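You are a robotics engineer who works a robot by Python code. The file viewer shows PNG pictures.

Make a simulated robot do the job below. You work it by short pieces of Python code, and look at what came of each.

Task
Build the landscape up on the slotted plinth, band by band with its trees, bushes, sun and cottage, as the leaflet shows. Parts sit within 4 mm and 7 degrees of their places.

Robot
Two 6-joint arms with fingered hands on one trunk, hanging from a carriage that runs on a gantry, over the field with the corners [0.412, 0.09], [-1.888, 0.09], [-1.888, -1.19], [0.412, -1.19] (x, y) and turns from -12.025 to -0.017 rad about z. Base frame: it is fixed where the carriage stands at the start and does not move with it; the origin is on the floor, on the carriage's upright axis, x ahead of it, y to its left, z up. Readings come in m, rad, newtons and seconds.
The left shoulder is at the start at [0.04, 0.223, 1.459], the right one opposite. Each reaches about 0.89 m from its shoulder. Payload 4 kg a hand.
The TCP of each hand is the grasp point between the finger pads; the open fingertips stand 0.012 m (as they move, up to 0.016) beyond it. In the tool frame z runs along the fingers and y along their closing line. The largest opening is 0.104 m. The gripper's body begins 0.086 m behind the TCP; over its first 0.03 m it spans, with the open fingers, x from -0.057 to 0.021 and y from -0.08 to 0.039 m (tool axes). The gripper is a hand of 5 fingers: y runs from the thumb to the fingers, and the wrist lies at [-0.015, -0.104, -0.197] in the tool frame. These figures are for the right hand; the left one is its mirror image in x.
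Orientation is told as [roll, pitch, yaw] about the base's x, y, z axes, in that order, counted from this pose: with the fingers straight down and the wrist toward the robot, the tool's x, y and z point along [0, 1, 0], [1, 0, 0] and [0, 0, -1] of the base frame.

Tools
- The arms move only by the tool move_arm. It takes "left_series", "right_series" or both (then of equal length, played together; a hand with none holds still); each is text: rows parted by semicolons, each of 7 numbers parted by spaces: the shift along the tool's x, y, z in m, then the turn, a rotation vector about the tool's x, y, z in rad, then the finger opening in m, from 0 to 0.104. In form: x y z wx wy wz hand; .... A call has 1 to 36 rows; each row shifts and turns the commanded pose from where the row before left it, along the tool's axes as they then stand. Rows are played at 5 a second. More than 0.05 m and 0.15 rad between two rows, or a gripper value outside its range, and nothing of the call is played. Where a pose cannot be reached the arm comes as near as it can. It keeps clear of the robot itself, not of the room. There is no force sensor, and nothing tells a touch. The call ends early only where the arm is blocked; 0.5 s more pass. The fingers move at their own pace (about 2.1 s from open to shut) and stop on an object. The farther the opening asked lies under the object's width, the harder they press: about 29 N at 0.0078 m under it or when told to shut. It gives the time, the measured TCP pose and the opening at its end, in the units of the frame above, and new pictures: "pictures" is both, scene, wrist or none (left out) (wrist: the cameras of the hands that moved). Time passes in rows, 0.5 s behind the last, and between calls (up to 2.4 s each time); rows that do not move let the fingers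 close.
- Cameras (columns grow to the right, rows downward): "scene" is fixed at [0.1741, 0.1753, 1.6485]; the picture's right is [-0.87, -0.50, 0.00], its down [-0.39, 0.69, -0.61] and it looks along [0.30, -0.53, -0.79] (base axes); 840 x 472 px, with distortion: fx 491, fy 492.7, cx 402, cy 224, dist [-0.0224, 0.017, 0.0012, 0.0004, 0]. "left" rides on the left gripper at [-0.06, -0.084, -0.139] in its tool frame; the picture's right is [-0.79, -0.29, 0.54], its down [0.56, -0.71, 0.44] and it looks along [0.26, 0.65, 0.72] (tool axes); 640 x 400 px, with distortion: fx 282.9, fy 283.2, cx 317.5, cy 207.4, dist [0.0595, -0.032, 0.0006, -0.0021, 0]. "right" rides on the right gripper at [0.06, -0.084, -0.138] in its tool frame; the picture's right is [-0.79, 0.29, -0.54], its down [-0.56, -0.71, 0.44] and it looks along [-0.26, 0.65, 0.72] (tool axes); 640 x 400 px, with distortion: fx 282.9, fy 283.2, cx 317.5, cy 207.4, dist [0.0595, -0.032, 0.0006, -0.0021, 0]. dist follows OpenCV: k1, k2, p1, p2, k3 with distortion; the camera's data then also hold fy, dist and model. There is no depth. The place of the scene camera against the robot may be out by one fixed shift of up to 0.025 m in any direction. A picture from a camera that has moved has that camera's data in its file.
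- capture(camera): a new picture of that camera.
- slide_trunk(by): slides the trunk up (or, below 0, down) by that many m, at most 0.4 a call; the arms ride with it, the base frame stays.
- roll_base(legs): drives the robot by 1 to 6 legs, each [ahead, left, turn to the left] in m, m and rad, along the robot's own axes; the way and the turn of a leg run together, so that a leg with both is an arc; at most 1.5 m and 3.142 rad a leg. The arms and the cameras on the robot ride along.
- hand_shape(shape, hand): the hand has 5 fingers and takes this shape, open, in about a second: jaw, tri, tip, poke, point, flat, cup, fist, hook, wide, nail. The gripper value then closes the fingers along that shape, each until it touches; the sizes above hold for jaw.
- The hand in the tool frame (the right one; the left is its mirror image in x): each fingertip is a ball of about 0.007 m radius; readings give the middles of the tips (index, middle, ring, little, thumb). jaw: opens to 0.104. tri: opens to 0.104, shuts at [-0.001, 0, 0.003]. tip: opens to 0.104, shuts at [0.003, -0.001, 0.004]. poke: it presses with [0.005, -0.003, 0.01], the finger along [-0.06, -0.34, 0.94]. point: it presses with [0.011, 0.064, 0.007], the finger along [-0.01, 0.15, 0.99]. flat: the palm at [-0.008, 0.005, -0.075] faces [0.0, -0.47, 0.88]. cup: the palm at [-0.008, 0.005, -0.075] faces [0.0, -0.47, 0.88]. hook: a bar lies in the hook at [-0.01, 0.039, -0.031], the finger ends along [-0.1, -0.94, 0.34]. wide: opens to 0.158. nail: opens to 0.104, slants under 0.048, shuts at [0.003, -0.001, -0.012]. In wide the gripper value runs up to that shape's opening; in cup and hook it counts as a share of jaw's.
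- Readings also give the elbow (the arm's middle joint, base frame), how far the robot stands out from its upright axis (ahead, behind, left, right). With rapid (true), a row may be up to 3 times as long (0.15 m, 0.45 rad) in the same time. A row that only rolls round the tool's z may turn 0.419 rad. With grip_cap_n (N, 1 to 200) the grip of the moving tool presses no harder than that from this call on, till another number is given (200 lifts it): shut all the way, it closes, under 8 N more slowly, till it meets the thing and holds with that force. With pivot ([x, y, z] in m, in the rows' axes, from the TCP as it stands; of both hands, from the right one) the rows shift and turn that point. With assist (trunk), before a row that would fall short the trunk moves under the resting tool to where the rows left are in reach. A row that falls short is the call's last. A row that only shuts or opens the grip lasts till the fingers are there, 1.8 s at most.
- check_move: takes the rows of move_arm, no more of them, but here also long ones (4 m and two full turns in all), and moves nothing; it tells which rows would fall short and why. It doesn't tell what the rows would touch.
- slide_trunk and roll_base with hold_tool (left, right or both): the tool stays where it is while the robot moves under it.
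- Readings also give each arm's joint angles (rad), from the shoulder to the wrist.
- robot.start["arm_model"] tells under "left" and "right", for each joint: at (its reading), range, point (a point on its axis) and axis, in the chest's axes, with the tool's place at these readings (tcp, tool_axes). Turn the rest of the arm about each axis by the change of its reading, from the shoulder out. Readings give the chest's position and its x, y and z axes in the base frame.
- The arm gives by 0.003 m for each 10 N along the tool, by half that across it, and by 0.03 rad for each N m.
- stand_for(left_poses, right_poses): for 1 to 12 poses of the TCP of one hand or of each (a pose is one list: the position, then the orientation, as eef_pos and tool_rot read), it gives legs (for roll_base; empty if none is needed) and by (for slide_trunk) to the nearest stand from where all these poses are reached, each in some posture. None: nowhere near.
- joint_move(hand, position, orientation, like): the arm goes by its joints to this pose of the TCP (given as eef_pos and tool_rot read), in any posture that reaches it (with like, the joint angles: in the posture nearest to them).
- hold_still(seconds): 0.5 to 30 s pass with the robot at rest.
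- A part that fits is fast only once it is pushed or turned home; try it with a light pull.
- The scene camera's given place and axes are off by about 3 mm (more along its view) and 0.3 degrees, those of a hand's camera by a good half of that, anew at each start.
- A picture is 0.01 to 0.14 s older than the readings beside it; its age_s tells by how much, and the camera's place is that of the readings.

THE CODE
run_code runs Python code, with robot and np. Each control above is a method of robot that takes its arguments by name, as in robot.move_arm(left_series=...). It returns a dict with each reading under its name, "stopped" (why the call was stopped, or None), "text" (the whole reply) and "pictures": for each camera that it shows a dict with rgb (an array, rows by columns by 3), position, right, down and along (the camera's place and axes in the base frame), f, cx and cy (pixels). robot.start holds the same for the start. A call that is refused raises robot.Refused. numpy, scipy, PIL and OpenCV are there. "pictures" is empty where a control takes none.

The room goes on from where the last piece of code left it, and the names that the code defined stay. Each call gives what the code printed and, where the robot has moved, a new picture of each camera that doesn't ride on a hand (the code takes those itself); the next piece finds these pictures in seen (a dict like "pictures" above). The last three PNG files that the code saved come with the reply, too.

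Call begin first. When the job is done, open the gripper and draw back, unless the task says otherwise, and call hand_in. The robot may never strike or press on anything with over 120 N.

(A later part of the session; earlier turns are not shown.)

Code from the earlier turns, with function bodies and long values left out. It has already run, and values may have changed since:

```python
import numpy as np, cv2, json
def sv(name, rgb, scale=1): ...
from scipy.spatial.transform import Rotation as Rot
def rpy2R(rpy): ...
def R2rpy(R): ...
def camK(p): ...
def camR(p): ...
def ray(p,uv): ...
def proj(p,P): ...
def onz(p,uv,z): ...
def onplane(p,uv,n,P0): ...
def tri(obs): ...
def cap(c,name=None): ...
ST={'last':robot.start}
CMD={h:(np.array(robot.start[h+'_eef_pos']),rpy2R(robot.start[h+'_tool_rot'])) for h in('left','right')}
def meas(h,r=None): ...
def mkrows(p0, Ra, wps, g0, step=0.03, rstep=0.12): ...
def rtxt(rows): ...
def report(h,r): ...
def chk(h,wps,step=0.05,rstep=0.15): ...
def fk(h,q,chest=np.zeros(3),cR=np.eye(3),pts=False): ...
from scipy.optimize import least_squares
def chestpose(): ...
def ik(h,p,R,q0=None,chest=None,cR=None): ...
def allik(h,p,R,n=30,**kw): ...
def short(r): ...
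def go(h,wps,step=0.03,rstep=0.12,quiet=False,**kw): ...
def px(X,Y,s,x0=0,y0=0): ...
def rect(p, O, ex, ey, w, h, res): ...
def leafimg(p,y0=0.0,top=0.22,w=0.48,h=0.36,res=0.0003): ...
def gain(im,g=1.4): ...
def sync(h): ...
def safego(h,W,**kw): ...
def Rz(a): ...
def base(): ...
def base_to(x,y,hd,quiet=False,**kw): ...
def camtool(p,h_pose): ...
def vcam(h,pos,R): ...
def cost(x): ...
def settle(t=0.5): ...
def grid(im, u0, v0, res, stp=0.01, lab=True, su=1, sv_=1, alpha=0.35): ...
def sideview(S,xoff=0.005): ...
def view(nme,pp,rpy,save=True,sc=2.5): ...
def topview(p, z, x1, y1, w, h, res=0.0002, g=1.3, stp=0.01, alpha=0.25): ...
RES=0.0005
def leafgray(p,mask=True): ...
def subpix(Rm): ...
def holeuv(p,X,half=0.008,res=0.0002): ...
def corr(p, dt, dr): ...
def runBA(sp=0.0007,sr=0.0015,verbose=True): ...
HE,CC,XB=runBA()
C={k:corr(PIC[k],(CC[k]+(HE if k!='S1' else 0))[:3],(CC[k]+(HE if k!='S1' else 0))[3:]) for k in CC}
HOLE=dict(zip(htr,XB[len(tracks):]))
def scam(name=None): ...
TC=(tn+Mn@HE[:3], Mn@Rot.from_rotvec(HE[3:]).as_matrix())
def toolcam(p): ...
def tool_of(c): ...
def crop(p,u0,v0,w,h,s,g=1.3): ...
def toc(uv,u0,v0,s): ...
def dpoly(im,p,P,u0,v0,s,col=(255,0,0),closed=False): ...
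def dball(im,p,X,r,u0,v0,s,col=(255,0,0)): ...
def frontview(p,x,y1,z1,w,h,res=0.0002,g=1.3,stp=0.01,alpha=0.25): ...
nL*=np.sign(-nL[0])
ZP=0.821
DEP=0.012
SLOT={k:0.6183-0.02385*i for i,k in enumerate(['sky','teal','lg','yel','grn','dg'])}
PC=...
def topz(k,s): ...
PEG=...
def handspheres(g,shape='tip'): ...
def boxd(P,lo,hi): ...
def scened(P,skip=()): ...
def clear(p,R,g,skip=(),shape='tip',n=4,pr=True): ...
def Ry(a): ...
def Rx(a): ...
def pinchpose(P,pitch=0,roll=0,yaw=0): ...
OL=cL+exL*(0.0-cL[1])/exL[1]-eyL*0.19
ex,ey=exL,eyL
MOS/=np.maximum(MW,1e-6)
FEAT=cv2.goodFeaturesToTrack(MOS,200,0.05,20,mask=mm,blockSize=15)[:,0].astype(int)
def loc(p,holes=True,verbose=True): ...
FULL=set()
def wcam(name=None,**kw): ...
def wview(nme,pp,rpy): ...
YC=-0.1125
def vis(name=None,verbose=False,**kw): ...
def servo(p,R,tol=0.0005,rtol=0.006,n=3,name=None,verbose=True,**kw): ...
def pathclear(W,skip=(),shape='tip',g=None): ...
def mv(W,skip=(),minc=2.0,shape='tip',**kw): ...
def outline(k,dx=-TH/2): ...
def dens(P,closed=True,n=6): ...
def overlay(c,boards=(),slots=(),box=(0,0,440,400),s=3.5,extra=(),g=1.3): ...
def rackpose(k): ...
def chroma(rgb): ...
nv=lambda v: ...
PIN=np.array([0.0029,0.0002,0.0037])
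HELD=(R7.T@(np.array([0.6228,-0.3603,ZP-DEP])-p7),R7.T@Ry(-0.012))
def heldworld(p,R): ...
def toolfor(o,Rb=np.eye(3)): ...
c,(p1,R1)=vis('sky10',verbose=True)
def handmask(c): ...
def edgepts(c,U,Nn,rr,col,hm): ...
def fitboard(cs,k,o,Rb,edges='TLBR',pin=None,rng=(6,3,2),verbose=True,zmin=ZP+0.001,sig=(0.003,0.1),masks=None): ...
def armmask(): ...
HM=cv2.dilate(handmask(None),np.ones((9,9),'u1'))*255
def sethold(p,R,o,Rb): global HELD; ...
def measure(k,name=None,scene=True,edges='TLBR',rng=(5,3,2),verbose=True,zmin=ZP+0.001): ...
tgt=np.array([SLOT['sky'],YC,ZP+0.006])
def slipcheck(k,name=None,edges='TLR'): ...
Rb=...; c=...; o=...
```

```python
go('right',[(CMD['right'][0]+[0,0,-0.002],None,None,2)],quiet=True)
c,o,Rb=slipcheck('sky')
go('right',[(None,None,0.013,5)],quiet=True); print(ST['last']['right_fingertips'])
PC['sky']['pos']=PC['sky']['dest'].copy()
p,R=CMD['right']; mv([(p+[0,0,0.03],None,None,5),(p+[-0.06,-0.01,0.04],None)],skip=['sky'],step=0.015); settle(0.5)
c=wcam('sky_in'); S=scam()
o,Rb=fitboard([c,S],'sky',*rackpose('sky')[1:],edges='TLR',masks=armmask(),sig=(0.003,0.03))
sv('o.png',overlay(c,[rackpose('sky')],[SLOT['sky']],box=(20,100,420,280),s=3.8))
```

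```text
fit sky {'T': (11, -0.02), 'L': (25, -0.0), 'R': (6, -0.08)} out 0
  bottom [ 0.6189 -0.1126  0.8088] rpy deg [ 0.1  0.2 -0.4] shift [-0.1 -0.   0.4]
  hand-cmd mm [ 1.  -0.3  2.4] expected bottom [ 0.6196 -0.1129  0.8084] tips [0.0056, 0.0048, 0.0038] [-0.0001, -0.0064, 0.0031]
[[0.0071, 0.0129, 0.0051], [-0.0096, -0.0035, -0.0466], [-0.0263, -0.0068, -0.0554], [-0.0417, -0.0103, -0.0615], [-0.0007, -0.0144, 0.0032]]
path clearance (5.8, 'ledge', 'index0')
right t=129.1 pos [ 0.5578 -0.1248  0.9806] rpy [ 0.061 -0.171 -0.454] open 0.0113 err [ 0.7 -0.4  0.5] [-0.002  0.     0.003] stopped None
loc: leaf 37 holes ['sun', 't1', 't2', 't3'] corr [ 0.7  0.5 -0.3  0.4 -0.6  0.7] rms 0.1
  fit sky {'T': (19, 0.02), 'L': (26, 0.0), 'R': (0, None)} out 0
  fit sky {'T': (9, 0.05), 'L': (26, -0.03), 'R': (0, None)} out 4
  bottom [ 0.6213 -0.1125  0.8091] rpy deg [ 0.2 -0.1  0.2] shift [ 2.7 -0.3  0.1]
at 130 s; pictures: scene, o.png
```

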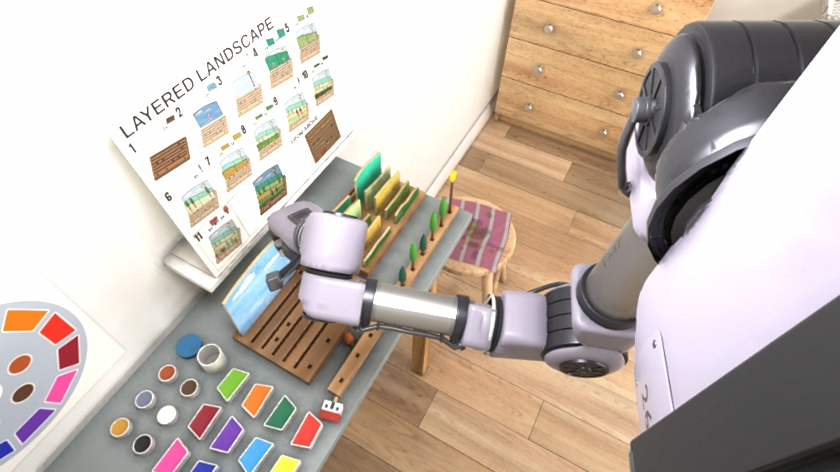

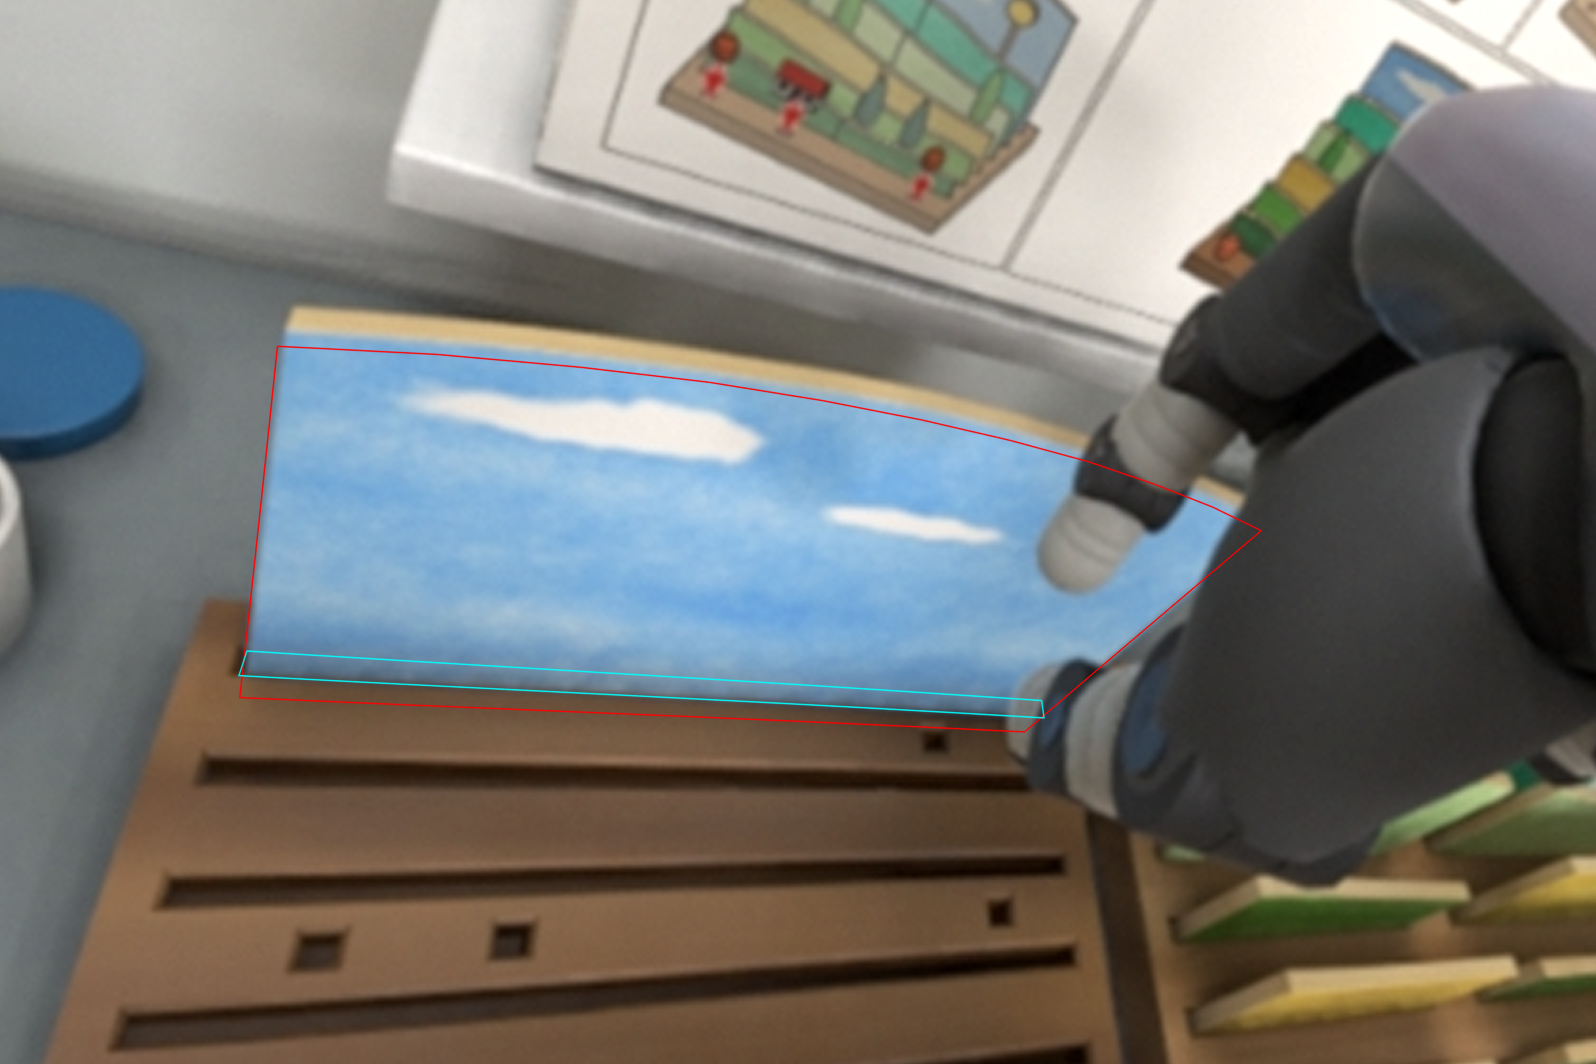

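```python
def pinchframe(w):
    # w: width of the thing; returns midpoint and axes (n, side, up) in tool axes under load
    sep=w+0.0105; dx=0.0068; n_=nv([dx,np.sqrt(sep**2-dx**2),0.0008]); m=np.array([0.0032,-0.0006-0.06*max(w-0.013,0),0.0035])
    z_=np.array([0,0,-1.]); z_=nv(z_-n_*(z_@n_)); return m,np.array([n_,np.cross(z_,n_),z_]).T
def sidepose(P,w,lean,az=np.pi/2,tilt=0):
    m,B=pinchframe(w); R=Rz(az)@Ry(tilt)@Rx(-lean)@B.T; return np.array(P)-R@m,R
p,R=sidepose([0,0,0],0.024,0.6); print(R[:,2],R[:,1],R2rpy(R),R@TC[0])
for lean in (0.4,0.6,0.8):
    print('lean',lean); clear(*sidepose([0.6064,-0.1743,0.929],0.024,lean),0.034,skip=['sun']); clear(*sidepose([0.4175,-0.4595,0.929],0.024,lean),0.034,skip=['sun'])
    for P_,b in [([0.4175,-0.4595,0.929],(-0.1,-0.3,0.35)),([0.4175,-0.4595,0.929],(-0.15,-0.35,0.2)),([0.6064,-0.1743,0.929],(0,0.0,0.35)),([0.6064,-0.1743,0.929],(0,-0.07,0.2))]:
        q,e=ik('right',*sidepose(P_,0.024,lean),q0=[0,0.5,0,1.5,0.6,-0.8,-1.0],chest=np.array([b[0],b[1],1.4585]),cR=Rz(b[2])); print('  ',P_,b,np.round(q,2),round(e,4))
print(ST['last']['right_joint angles'])
```

```text
[ 0.5645  0.0232 -0.8251] [0.1498 0.9801 0.13  ] [-0.5878 -0.1304  1.4191] [-0.1372 -0.0734  0.0703]
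lean 0.4
[(1.2, 'sky', 'index0'), (14.4, 'leaflet', 'little1'), (28.0, 'ledge', 'ring1'), (46.8, 'tealR', 'thumb0')]
[(19.7, 't1', 'index0'), (52.3, 't2', 'index0'), (98.7, 'strip', 'thumb0'), (100.0, 'd1', 'index0')]
   [0.4175, -0.4595, 0.929] (-0.1, -0.3, 0.35) [-0.22  0.46  0.    1.87  0.9  -0.91 -1.18] 0.0
   [0.4175, -0.4595, 0.929] (-0.15, -0.35, 0.2) [ 0.14  0.1   0.    1.59  0.7  -1.15 -1.39] 0.0
   [0.6064, -0.1743, 0.929] (0, 0.0, 0.35) [ 0.05  0.47  0.    1.57  1.02 -0.97 -1.32] 0.0
   [0.6064, -0.1743, 0.929] (0, -0.07, 0.2) [ 0.27  0.1   0.    1.43  0.71 -1.13 -1.43] 0.0
lean 0.6
[(1.3, 'sky', 'index0'), (28.3, 'leaflet', 'little1'), (35.7, 'ledge', 'index0'), (46.4, 'tealR', 'thumb0')]
[(19.9, 't1', 'index0'), (52.0, 't2', 'index0'), (98.4, 'strip', 'thumb0'), (99.6, 'd1', 'index0')]
   [0.4175, -0.4595, 0.929] (-0.1, -0.3, 0.35) [-0.31  0.42  0.    1.9   0.87 -0.69 -1.33] 0.0
   [0.4175, -0.4595, 0.929] (-0.15, -0.35, 0.2) [ 0.04  0.09  0.    1.66  0.72 -0.96 -1.54] 0.0
   [0.6064, -0.1743, 0.929] (0, 0.0, 0.35) [-0.05  0.47  0.    1.63  1.02 -0.76 -1.45] 0.0
   [0.6064, -0.1743, 0.929] (0, -0.07, 0.2) [ 0.16  0.09  0.    1.51  0.74 -0.95 -1.57] 0.0
lean 0.8
[(1.5, 'sky', 'index0'), (35.9, 'ledge', 'index0'), (36.7, 'leaflet', 'index0'), (45.4, 'tealR', 'thumb0')]
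[(20.0, 't1', 'index0'), (51.5, 't2', 'index0'), (98.1, 'strip', 'thumb0'), (99.1, 'd1', 'index0')]
   [0.4175, -0.4595, 0.929] (-0.1, -0.3, 0.35) [-0.38  0.39  0.    1.89  0.93 -0.48 -1.56] 0.0
   [0.4175, -0.4595, 0.929] (-0.15, -0.35, 0.2) [-0.04  0.09  0.    1.68  0.82 -0.76 -1.76] 0.0
   [0.6064, -0.1743, 0.929] (0, 0.0, 0.35) [-0.13  0.45  0.    1.65  1.11 -0.55 -1.67] 0.0
   [0.6064, -0.1743, 0.929] (0, -0.07, 0.2) [ 0.08  0.09  0.    1.55  0.83 -0.76 -1.78] 0.0
[-0.099, 0.079, 0.0, 1.784, -0.517, -1.103, 0.949]
at 130 s; pictures: none, as the robot has not moved
```

```python
LEAN=0.6
mv([(np.array([0.52,-0.15,1.02]),None,0.036),sidepose([0.50,-0.17,1.02],0.024,LEAN)])
base_to(-0.08,-0.26,0.35); settle(1.0); sync('right')
mv([sidepose([0.395,-0.4595,0.975],0.024,LEAN)])
c=servo(*sidepose([0.40,-0.4595,0.957],0.024,LEAN),name='sun0',rtol=0.012); print(ST['last']['right_fingertips'],ST['last']['right_opening'])
def pegmodel(kind):
    # polylines in peg frame: origin at the bottom of the stem
    Z=ZP-DEP; t=np.linspace(0,6.283,30)
    if kind=='sun': return [np.c_[np.full(30,-0.003),0.012*np.cos(t),0.929-Z+0.012*np.sin(t)],np.array([[0,0,0],[0,0,0.917-Z]]),np.c_[0.003*np.cos(t),0.003*np.sin(t),0*t]]
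    zt={'t':0.909,'d':0.886}[kind]; return [np.array([[0,0,0],[0,0,zt-Z]]),np.c_[0.003*np.cos(t),0.003*np.sin(t),0*t]]
def pegl(kind,o,Rb=np.eye(3)): return [o+P@Rb.T for P in pegmodel(kind)]
def holel(xy,z=ZP,a=0.0035): return [np.array([[xy[0]+i*a,xy[1]+j*a,z] for i,j in((1,1),(1,-1),(-1,-1),(-1,1),(1,1))])]
ex_=[]
for k in PEG: ex_+=pegl(PEG[k]['kind'],np.array([*PEG[k]['pos'],ZP-DEP]))+holel(PEG[k]['pos'],0.817)
sv('o.png',overlay(c,extra=ex_,box=(60,100,340,260),s=4.7))
S=scam(); sv('s.png',overlay(S,extra=ex_,box=(385,155,90,140),s=7,g=1))
```

```text
path clearance (42.7, 'sky', 'index0')
right t=134.0 pos [ 0.5015 -0.1712  1.0247] rpy [-0.585 -0.127  1.418] open 0.0354 err [ 0.7 -1.7 -0.1] [-0.003  0.003 -0.001] stopped None
base [-0.0852 -0.2603  0.347 ] right [0.4161, -0.5072, 1.0252] [-0.586, -0.126, 1.412]
path clearance (37.4, 'sun', 'thumb0')
right t=138.5 pos [ 0.3962 -0.4571  0.979 ] rpy [-0.59  -0.126  1.422] open 0.0354 err [ 0.4  1.9 -0.8] [-0.005 -0.002  0.003] stopped None
servo it 2 err mm [ 3.39 -2.81  2.99] mrad [ 2.5 -6.2 -7.7]
[[0.0084, 0.024, 0.0041], [-0.0096, -0.0035, -0.0466], [-0.0263, -0.0068, -0.0554], [-0.0417, -0.0103, -0.0615], [-0.0001, -0.0265, 0.0025]] 0.0354
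at 140 s; pictures: scene, o.png, s.png
```

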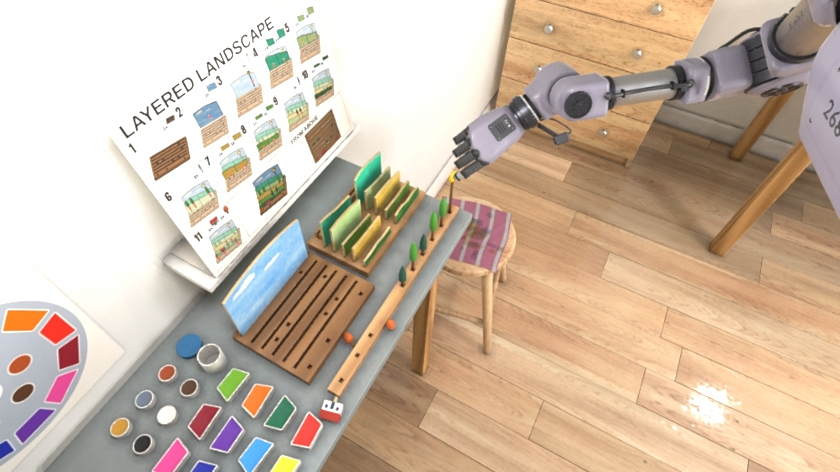

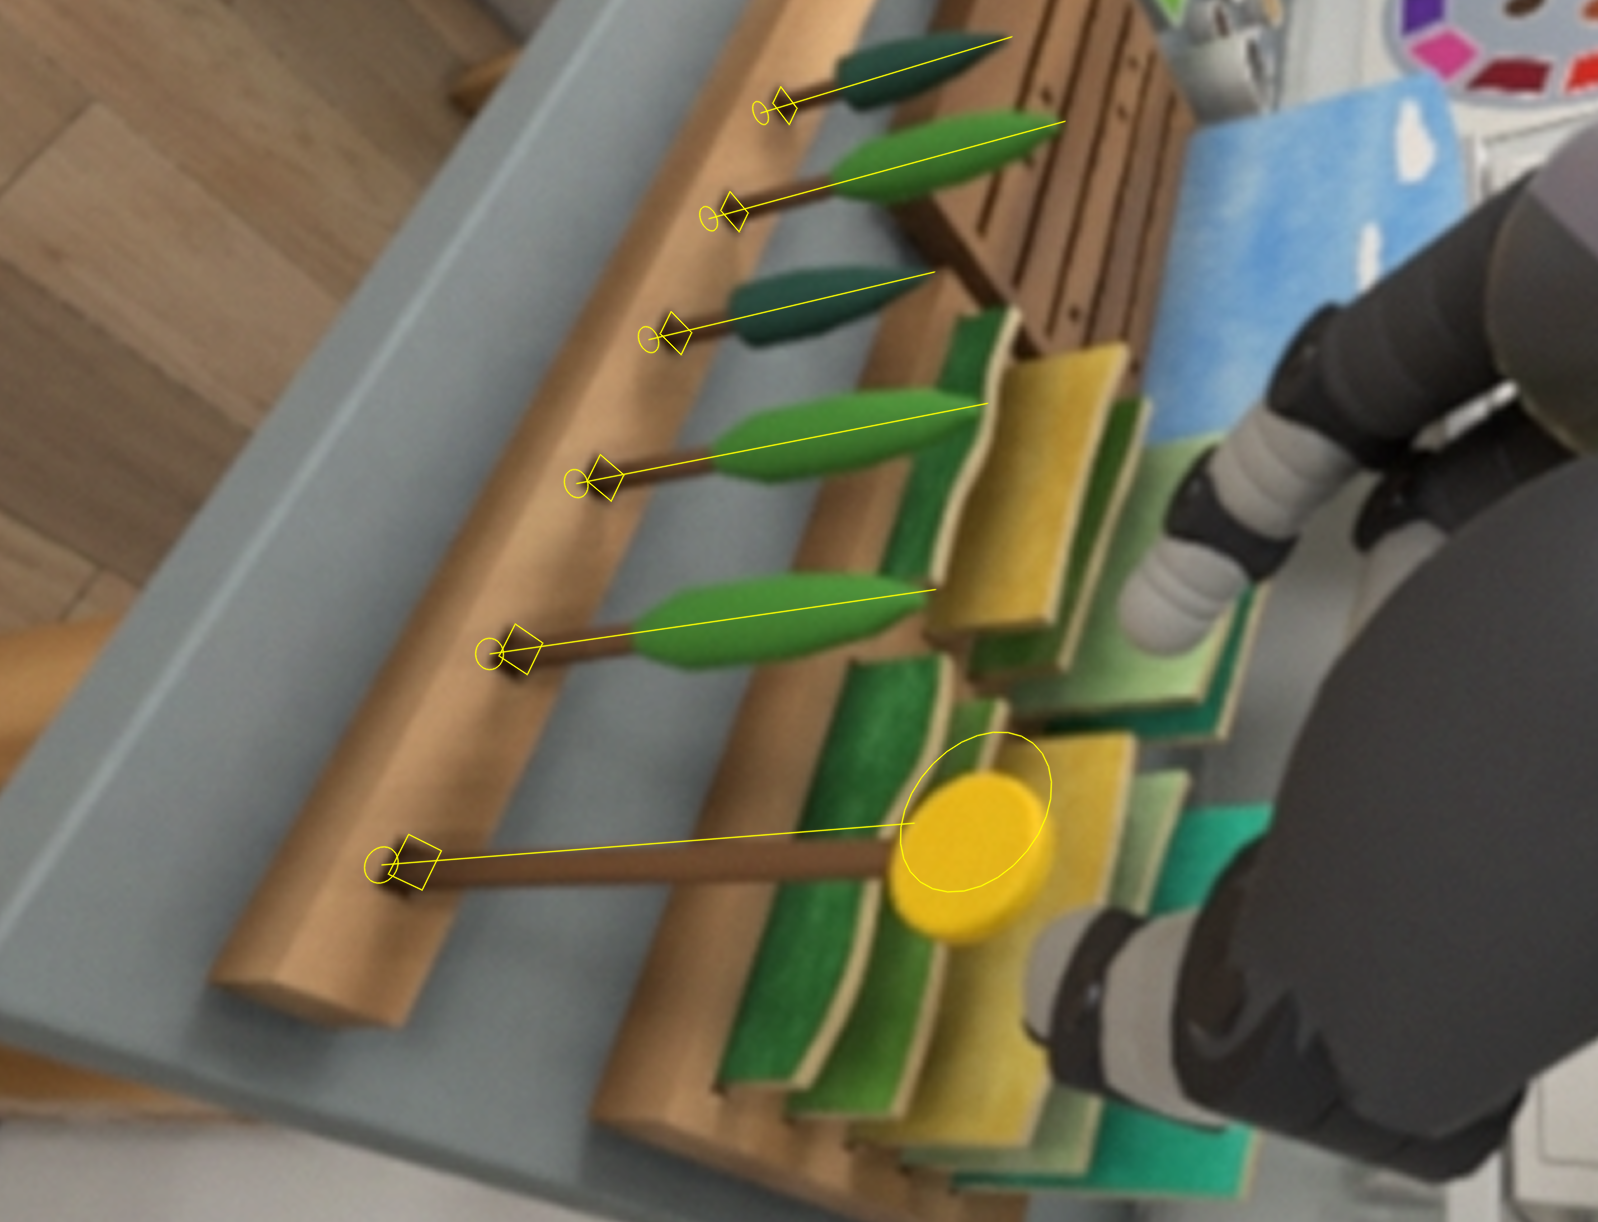

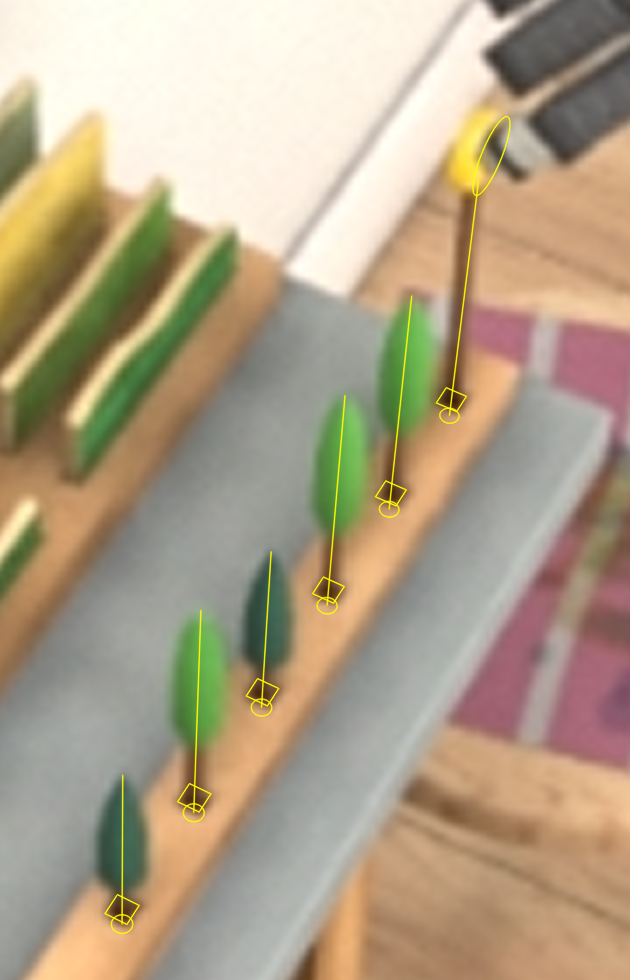

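```python
raw=cap('right'); c2=loc(raw); c3=corr(raw,HE[:3],HE[3:]); print(tool_of(c2)[0],tool_of(c3)[0],meas('right')[0],CMD['right'][0])
def blob(c,X,test,rad=25):
    u=proj(c,X)[0]; f=c['rgb'].astype('f4')+3; ch=f/f.sum(2,keepdims=True); m=test(ch,f).astype('u1')
    nl,lab,stt,cen=cv2.connectedComponentsWithStats(m); d=[np.linalg.norm(cen[i]-u) if stt[i,4]>12 else 1e9 for i in range(1,nl)]; i=1+int(np.argmin(d))
    return (cen[i],stt[i,4]) if min(d)<rad else None
yel=lambda ch,f:(ch[...,2]<0.16)&(ch[...,0]>0.45)&(f.sum(2)>250)
ob=[]
for k in ['v2','v3','R0','S1']:
    b=blob(C[k],[0.419,-0.46,0.928],yel if k!='S1' else (lambda ch,f:(ch[...,2]<0.25)&(ch[...,0]>0.37)&(ch[...,1]>0.36)&(f.sum(2)>450))); print(k,b); ob.append((C[k],b[0]))
print(tri(ob)); X=tri(ob)[0]
print('now',proj(c2,X),proj(c3,X),px(972,857,4.7,60,100))
```

```text
loc: leaf 0 holes ['d1', 'b1', 'cot'] corr [ 0.5 -0.3 -0.   0.4  0.6  0.3] rms 0.04
[ 0.4042 -0.4618  0.9648] [ 0.4042 -0.4622  0.9642] [ 0.4048 -0.4619  0.964 ] [ 0.4008 -0.459   0.9618]
v2 (array([293.2689, 329.1014]), np.int32(424))
v3 (array([174.6955, 376.231 ]), np.int32(381))
R0 (array([296.4138, 233.5987]), np.int32(319))
S1 (array([452.6429, 175.6857]), np.int32(70))
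(array([ 0.4204, -0.4614,  0.927 ]), [array([-0.3,  0.2]), array([-0.2,  0.8]), array([ 0.5, -0.2]), array([-0.3,  0.1])])
now [[268.1481 278.1136]] [[268.9895 277.4964]] (266.4148936170213, 281.9468085106383)
at 140 s; pictures: none, as the robot has not moved
```

```python
def servo(p,R,tol=0.0008,rtol=0.012,n=4,name=None,verbose=True,gain_=0.7,**kw):
    aim=(p.copy(),R.copy())
    for i in range(n):
        go('right',[aim+(None,3)],quiet=True,**kw); c,(p1,R1)=vis(name); e=p1-p; er=Rot.from_matrix(R1@R.T).as_rotvec()
        if verbose: print(' servo',i,'err mm',np.round(e*1000,1),'mrad',np.round(er*1000,1))
        if np.linalg.norm(e)<tol and np.linalg.norm(er)<rtol: break
        if i<n-1: aim=(aim[0]-gain_*e, aim[1] if np.linalg.norm(er)<rtol else Rot.from_rotvec(-gain_*er).as_matrix()@aim[1])
    CMD['right']=(p1,R1); return c
CMD['right']=tool_of(c2)
ca=servo(*sidepose([0.40,-0.475,0.97],0.024,LEAN),name='sun1'); Sa=scam()
cb=servo(*sidepose([0.402,-0.4615,0.955],0.024,LEAN),name='sun2')
ob=[(C[k],blob(C[k],X,yel)[0]) for k in ('sun1','sun2')]; print([blob(C[k],X,yel) for k in ('sun1','sun2')])
ys=lambda ch,f:(ch[...,2]<0.25)&(ch[...,0]>0.37)&(ch[...,1]>0.36)&(f.sum(2)>450)
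print(blob(Sa,X,ys)); print(tri(ob+[(Sa,blob(Sa,X,ys)[0])])); print(tri(ob+[(C[k],blob(C[k],X,yel)[0]) for k in('v2','v3','R0')]))
sv('o.png',np.hstack([overlay(C[k],extra=pegl('sun',X-[0,0,0.12]),box=(220,220,110,110),s=7) for k in('sun1','sun2')]))
```

```text
servo 0 err mm [-1.2 -0.2  0.1] mrad [4.4 5.2 1.1]
 servo 1 err mm [ 2.6  1.2 -0.9] mrad [5.4 3.8 1.7]
 servo 2 err mm [-0.1 -0.8  0.5] mrad [3.7 6.  0.9]
 servo 3 err mm [ 0.2 -0.5  0.5] mrad [3.9 5.7 1. ]
 servo 0 err mm [-1.5  1.9 -2.9] mrad [-3.9  0.9  1.4]
 servo 1 err mm [-0.4 -1.9  1.3] mrad [-2.5  1.7  0.7]
 servo 2 err mm [ 0.2  1.4 -1.2] mrad [-3.   2.1  0.7]
 servo 3 err mm [ 0.7 -0.   0.8] mrad [-1.6  0.4  0.5]
[(array([269.1087, 267.0131]), np.int32(1141)), (array([277.6624, 280.3173]), np.int32(1327))]
(array([452.5714, 175.8429]), np.int32(70))
(array([ 0.4214, -0.4617,  0.9296]), [array([-3. , -2.1]), array([ 0.3, -0.1]), array([-0.5, -1.2])])
(array([ 0.4209, -0.4614,  0.9293]), [array([-3.5, -2.8]), array([-0.3, -0.8]), array([ 1.4, -1.1]), array([0.6, 0.5]), array([ 1.8, -1.4])])
at 147 s; pictures: scene, o.png
```

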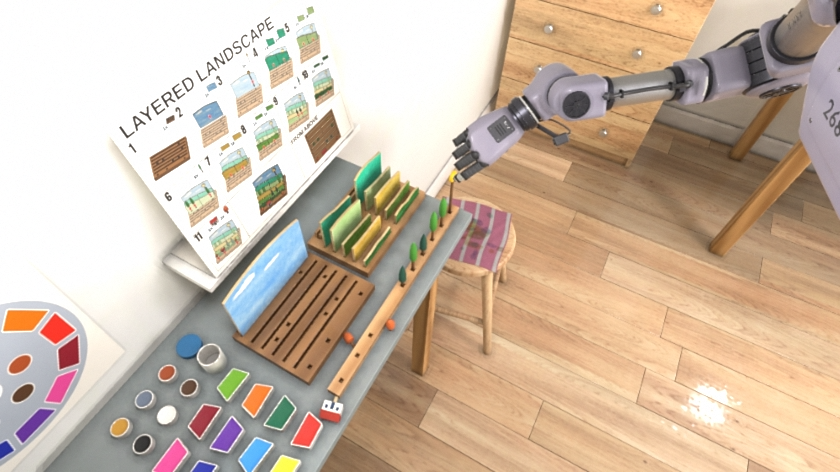

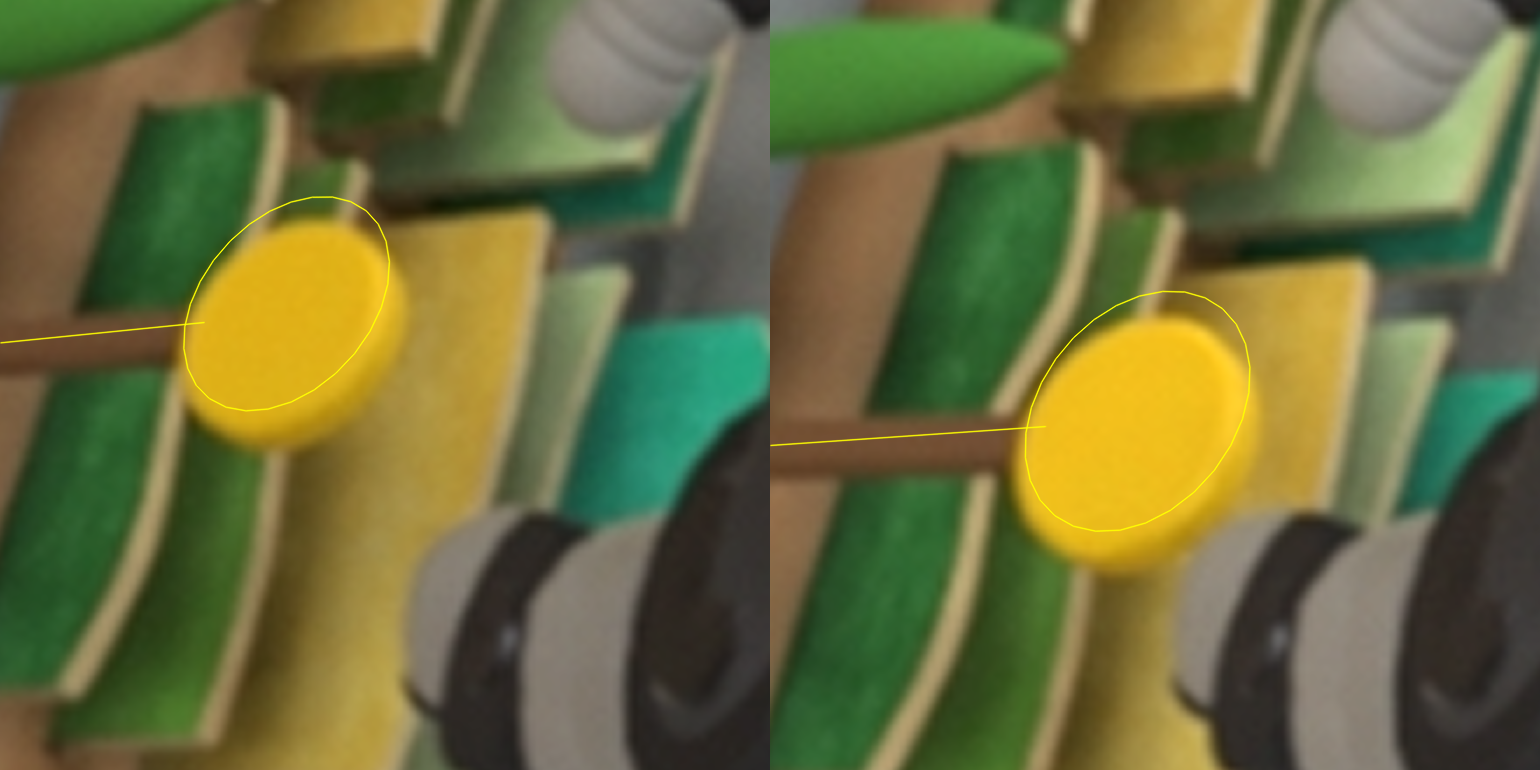

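```python
print(tri([(C['sun1'],px(293,335,7,220,220)),(C['sun2'],px(368,447,7,220,220)),(Sa,(452.57,175.84))]))
SUN=np.array([0.4208,-0.4625,0.928])
mv([sidepose(SUN+[-0.006,0,0.009],0.024,LEAN)],skip=['sun'],step=0.005)
c=servo(*sidepose(SUN,0.024,LEAN),name='sun3',gain_=0.45,tol=0.0009); S=scam()
p1,R1=tool_of(c); tips=p1+np.array(ST['last']['right_fingertips'])[[0,4]]@R1.T; print(tips)
im=overlay(c,extra=pegl('sun',SUN-[0,0,0.12]),box=(250,205,100,110),s=7)
im2=overlay(S,extra=pegl('sun',SUN-[0,0,0.12]),box=(430,150,50,55),s=14,g=1)
for t in tips: dball(im2,S,t,0.007,430,150,14)
sv('o.png',np.hstack([im,im2]))
```

```text
(array([ 0.4211, -0.4634,  0.9256]), [array([-0.7, -0.1]), array([-0. , -0.6]), array([-0.1, -0.3])])
path clearance (27.8, 't1', 'index0')
right t=148.8 pos [ 0.4164 -0.4638  0.9433] rpy [-0.589 -0.124  1.42 ] open 0.0354 err [ 0.8 -1.8  1.5] [-0.007 -0.     0.001] stopped None
 servo 0 err mm [ 0.1 -0.5  0.9] mrad [-3.   0.7  2.4]
 servo 1 err mm [-1.9  1.7 -2.9] mrad [-3.5  3.2  3.4]
 servo 2 err mm [ 0.4 -1.3  1.6] mrad [-2.1  0.3  0.9]
 servo 3 err mm [ 1.  -0.3  0.3] mrad [-3.6  2.9  0.1]
[[ 0.4216 -0.437   0.9281]
 [ 0.4201 -0.4882  0.9277]]
at 152 s; pictures: scene, o.png
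```

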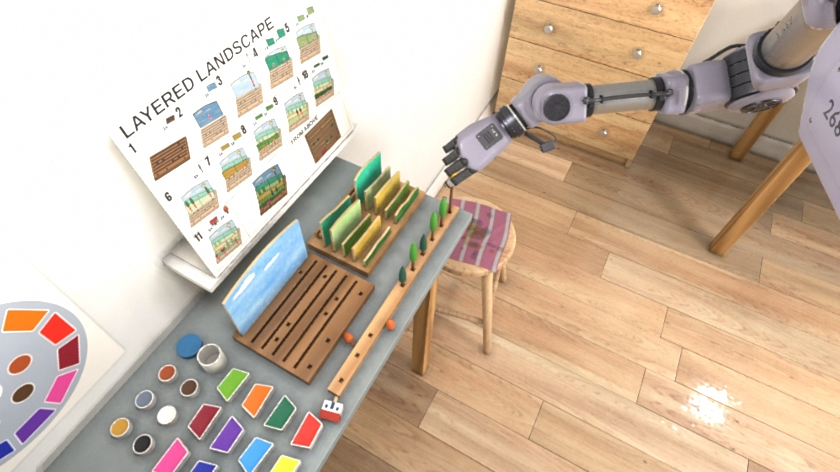

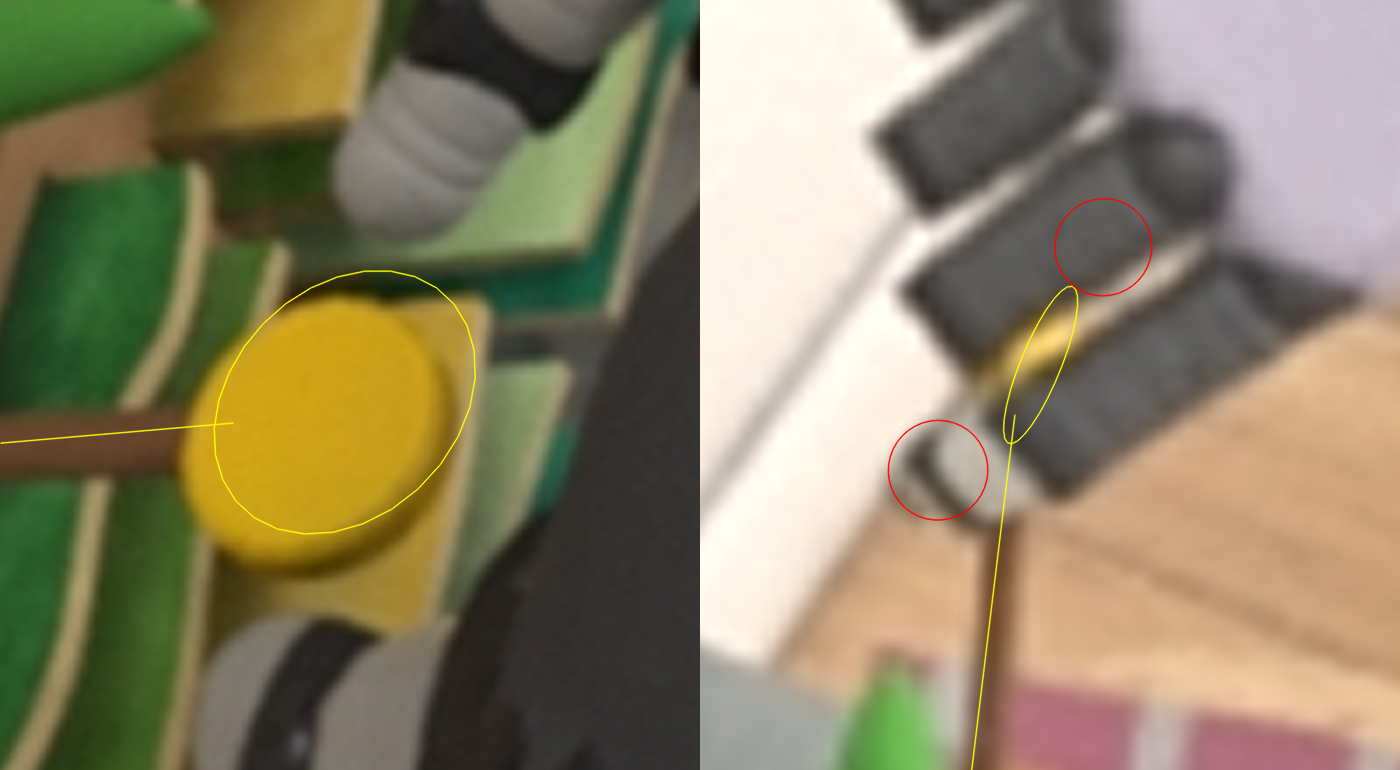

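```python
SUN=np.array([0.421,-0.4634,0.926]); m24,_=pinchframe(0.024)
def watch(n=3,t=0.5):
    for i in range(n):
        r=settle(t); c,(p1,R1)=vis(); print('  t',r['time'],np.round((p1-CMD['right'][0])*1000,1),np.round((meas('right')[0]-CMD['right'][0])*1000,1),r['right_joint angles'],r['chest position'])
watch(3)
go('right',[sidepose(SUN,0.024,LEAN)+(None,3)],quiet=True); c,(p1,R1)=vis(); print(np.round((p1-CMD['right'][0])*1000,1))
watch(4)
```

```text
t 152.7 [-0.1 -0.   0.1] [ 1.8 -1.   1.4] [-0.398, 0.576, 0.0, 1.899, 1.011, -0.585, -1.344] [-0.0853, -0.2607, 1.4603]
  t 153.2 [-0.  -0.1  0.1] [ 1.8 -1.   1.4] [-0.398, 0.576, 0.0, 1.899, 1.011, -0.585, -1.344] [-0.0853, -0.2607, 1.4603]
  t 153.7 [-0.1 -0.1  0.1] [ 1.8 -1.   1.4] [-0.398, 0.576, 0.0, 1.899, 1.011, -0.585, -1.344] [-0.0853, -0.2607, 1.4603]
[-1.2 -0.3  0.6]
  t 154.8 [-0.7  1.1 -2.1] [-0.2 -0.7 -1. ] [-0.396, 0.572, 0.0, 1.888, 1.019, -0.581, -1.361] [-0.0853, -0.2607, 1.4603]
  t 155.3 [-3.   3.1 -2.6] [-0.1 -0.7 -0.9] [-0.396, 0.572, 0.0, 1.888, 1.019, -0.581, -1.36] [-0.0853, -0.2607, 1.4603]
  t 155.8 [-0.7  1.2 -2. ] [-0.2 -0.7 -1. ] [-0.396, 0.572, 0.0, 1.888, 1.019, -0.581, -1.36] [-0.0853, -0.2607, 1.4603]
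  t 156.3 [-0.6  1.2 -2.1] [-0.1 -0.7 -1. ] [-0.396, 0.572, 0.0, 1.888, 1.019, -0.581, -1.36] [-0.0853, -0.2607, 1.4603]
at 156 s; pictures: scene
```

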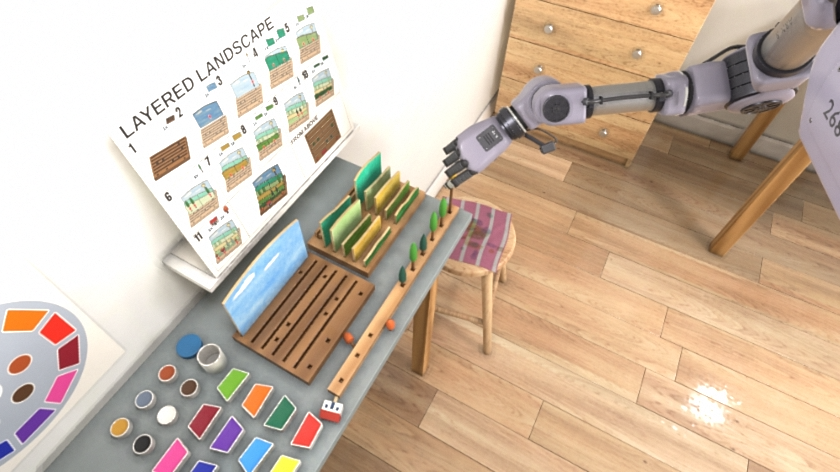

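```python
def loc(p,holes=True,verbose=True,eef=None):
    q=corr(p,HE[:3],HE[3:]); sp,sr=0.0007,0.0012
    if eef is not None:
        pt,Rt=tool_of(q); pe,Re=eef
        if np.linalg.norm(pt-pe)<0.005:
            Rm=Rot.from_rotvec(0.3*Rot.from_matrix(Re@Rt.T).as_rotvec()).as_matrix()@Rt; pm=pt+0.4*(pe-pt)
            q['position']=pm+Rm@TC[0]; q['right'],q['down'],q['along']=(Rm@TC[1]).T; sp=0.0006
    g,m=leafgray(q); X=[];U=[];Wt=[]
    for i,j in FEAT:
        if not m[j,i]: continue
        Xf=OL+ex*i*RES+ey*j*RES; d=Xf-q['position']
        if np.linalg.norm(d)>0.42 or abs(d@nL)/np.linalg.norm(d)<0.35: continue
        s=subpix(cv2.matchTemplate(g[j-28:j+29,i-28:i+29],MOS[j-18:j+19,i-18:i+19],cv2.TM_CCOEFF_NORMED))
        if s and s[2]>0.9:
            X.append(Xf); U.append(proj(q,OL+ex*(i+s[0]-10)*RES+ey*(j+s[1]-10)*RES)[0]); Wt.append(1/0.25)
    nl=len(X); hs=[]
    if holes:
        for k,H in HOLE.items():
            d=q['position']-H
            if k in FULL or np.linalg.norm(d)>0.36 or d[2]/np.linalg.norm(d)<0.6: continue
            u0=proj(q,H)[0]
            if not(8<u0[0]<632 and 8<u0[1]<392) or HM[int(u0[1]),int(u0[0])]: continue
            uv=holeuv(q,H)
            if uv is not None and np.linalg.norm(uv-u0)<2.5: X.append(H);U.append(uv);Wt.append(1/0.25); hs.append(k)
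    if not X:
        if verbose: print('loc: no marks')
        return q
    X=np.array(X);U=np.array(U);Wt=np.array(Wt)
    f=lambda x:np.r_[((proj(corr(q,x[:3],x[3:]),X)-U)*Wt[:,None]).ravel(),x[:3]/sp,x[3:]/sr]
    def g_(x):
        r=f(x); n_=len(r)-6; r[:n_]=np.sign(r[:n_])*np.sqrt(2.25*np.log1p(r[:n_]**2/2.25)); return r
    s=least_squares(g_,np.zeros(6),x_scale=1e-3); o=corr(q,s.x[:3],s.x[3:]); e=proj(o,X)-U
    if verbose: print('loc: leaf',nl,'holes',hs,'corr',np.round(s.x*1000,1),'rms',np.sqrt((e**2).mean()).round(2))
    return o
def wcam(name=None,wait=True,**kw):
    if wait: settle(0.5)
    c=loc(cap('right'),eef=meas('right'),**kw)
    if name: C[name]=c
    return c
c,(p1,R1)=vis(verbose=True); print(p1+R1@m24); CMD['right']=(p1,R1)
c=servo(*sidepose(SUN,0.024,LEAN),name='sun3',gain_=0.7,tol=0.0009,n=3); S=scam()
p1,R1=tool_of(c); tips=p1+np.array(ST['last']['right_fingertips'])[[0,4]]@R1.T; print(tips)
im=overlay(c,extra=pegl('sun',SUN-[0,0,0.12]),box=(250,205,100,110),s=7); dball(im,c,p1+R1@m24,0.001,250,205,7)
for t in tips: dball(im,c,t,0.007,250,205,7)
im2=overlay(S,extra=pegl('sun',SUN-[0,0,0.12]),box=(430,150,50,55),s=14,g=1)
for t in tips: dball(im2,S,t,0.007,430,150,14)
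sv('o.png',np.hstack([im,im2]))
```

```text
loc: no marks
[ 0.4202 -0.4636  0.9246]
 servo 0 err mm [0.6 0.8 0.6] mrad [-0.4 -6.   2.1]
 servo 1 err mm [-0.6 -0.4  0.9] mrad [ 0.7 -5.   2.4]
 servo 2 err mm [ 0.7 -0.3 -0.4] mrad [ 1.  -6.1  1.4]
[[ 0.4216 -0.4379  0.9255]
 [ 0.4201 -0.4891  0.9249]]
at 161 s; pictures: scene, o.png
```

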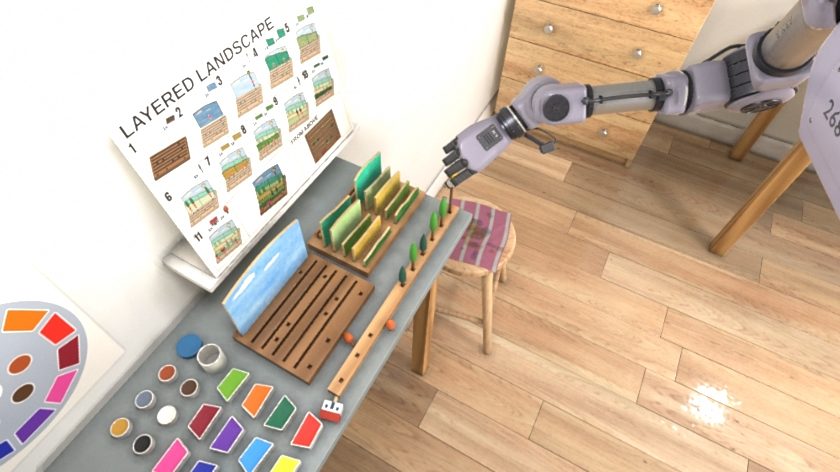

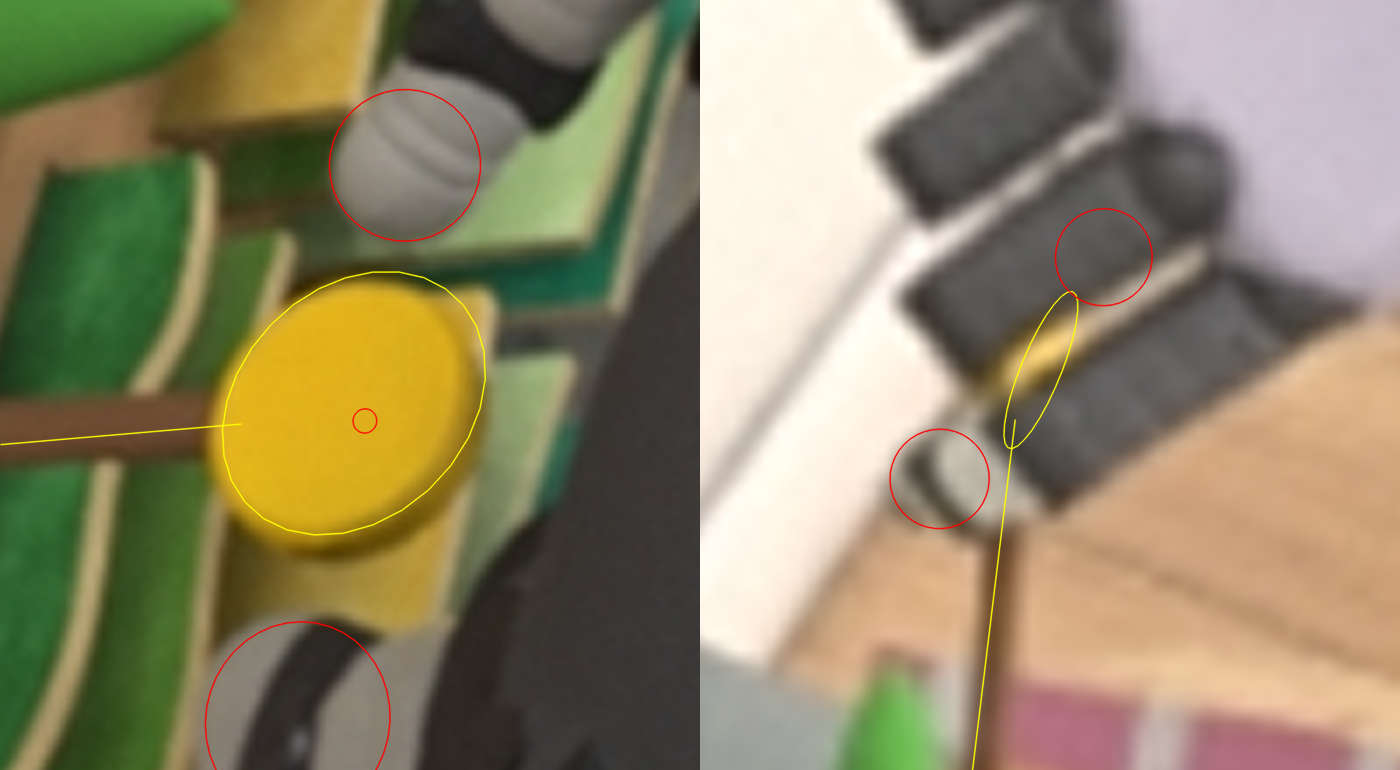

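```python
r=go('right',[(None,None,0.0,8)],grip_cap_n=7); print(r['right_fingertips'])
c,(p1,R1)=vis('sun4'); r=ST['last']; print(r['right_opening'],r['right_fingertips']); tips=p1+np.array(r['right_fingertips'])[[0,4]]@R1.T; print(tips)
im=overlay(c,extra=pegl('sun',SUN-[0,0,0.12]),box=(120,205,240,110),s=6.5)
sv('o.png',im)
```

```text
right t=163.3 pos [ 0.4234 -0.4646  0.9309] rpy [-0.595 -0.131  1.422] open 0.0187 err [ 0.9 -1.5  0.5] [-0.002 -0.001  0.001] stopped None
[[0.0071, 0.0164, 0.0036], [-0.0098, -0.0025, -0.0593], [-0.0276, -0.0048, -0.0657], [-0.043, -0.007, -0.0708], [-0.0011, -0.0171, 0.0025]]
0.0187 [[0.0071, 0.0164, 0.0036], [-0.0098, -0.0021, -0.059], [-0.0276, -0.0048, -0.0657], [-0.043, -0.007, -0.0708], [-0.0011, -0.0171, 0.0025]]
[[ 0.4213 -0.4455  0.9257]
 [ 0.4223 -0.48    0.9267]]
at 164 s; pictures: scene, o.png
```

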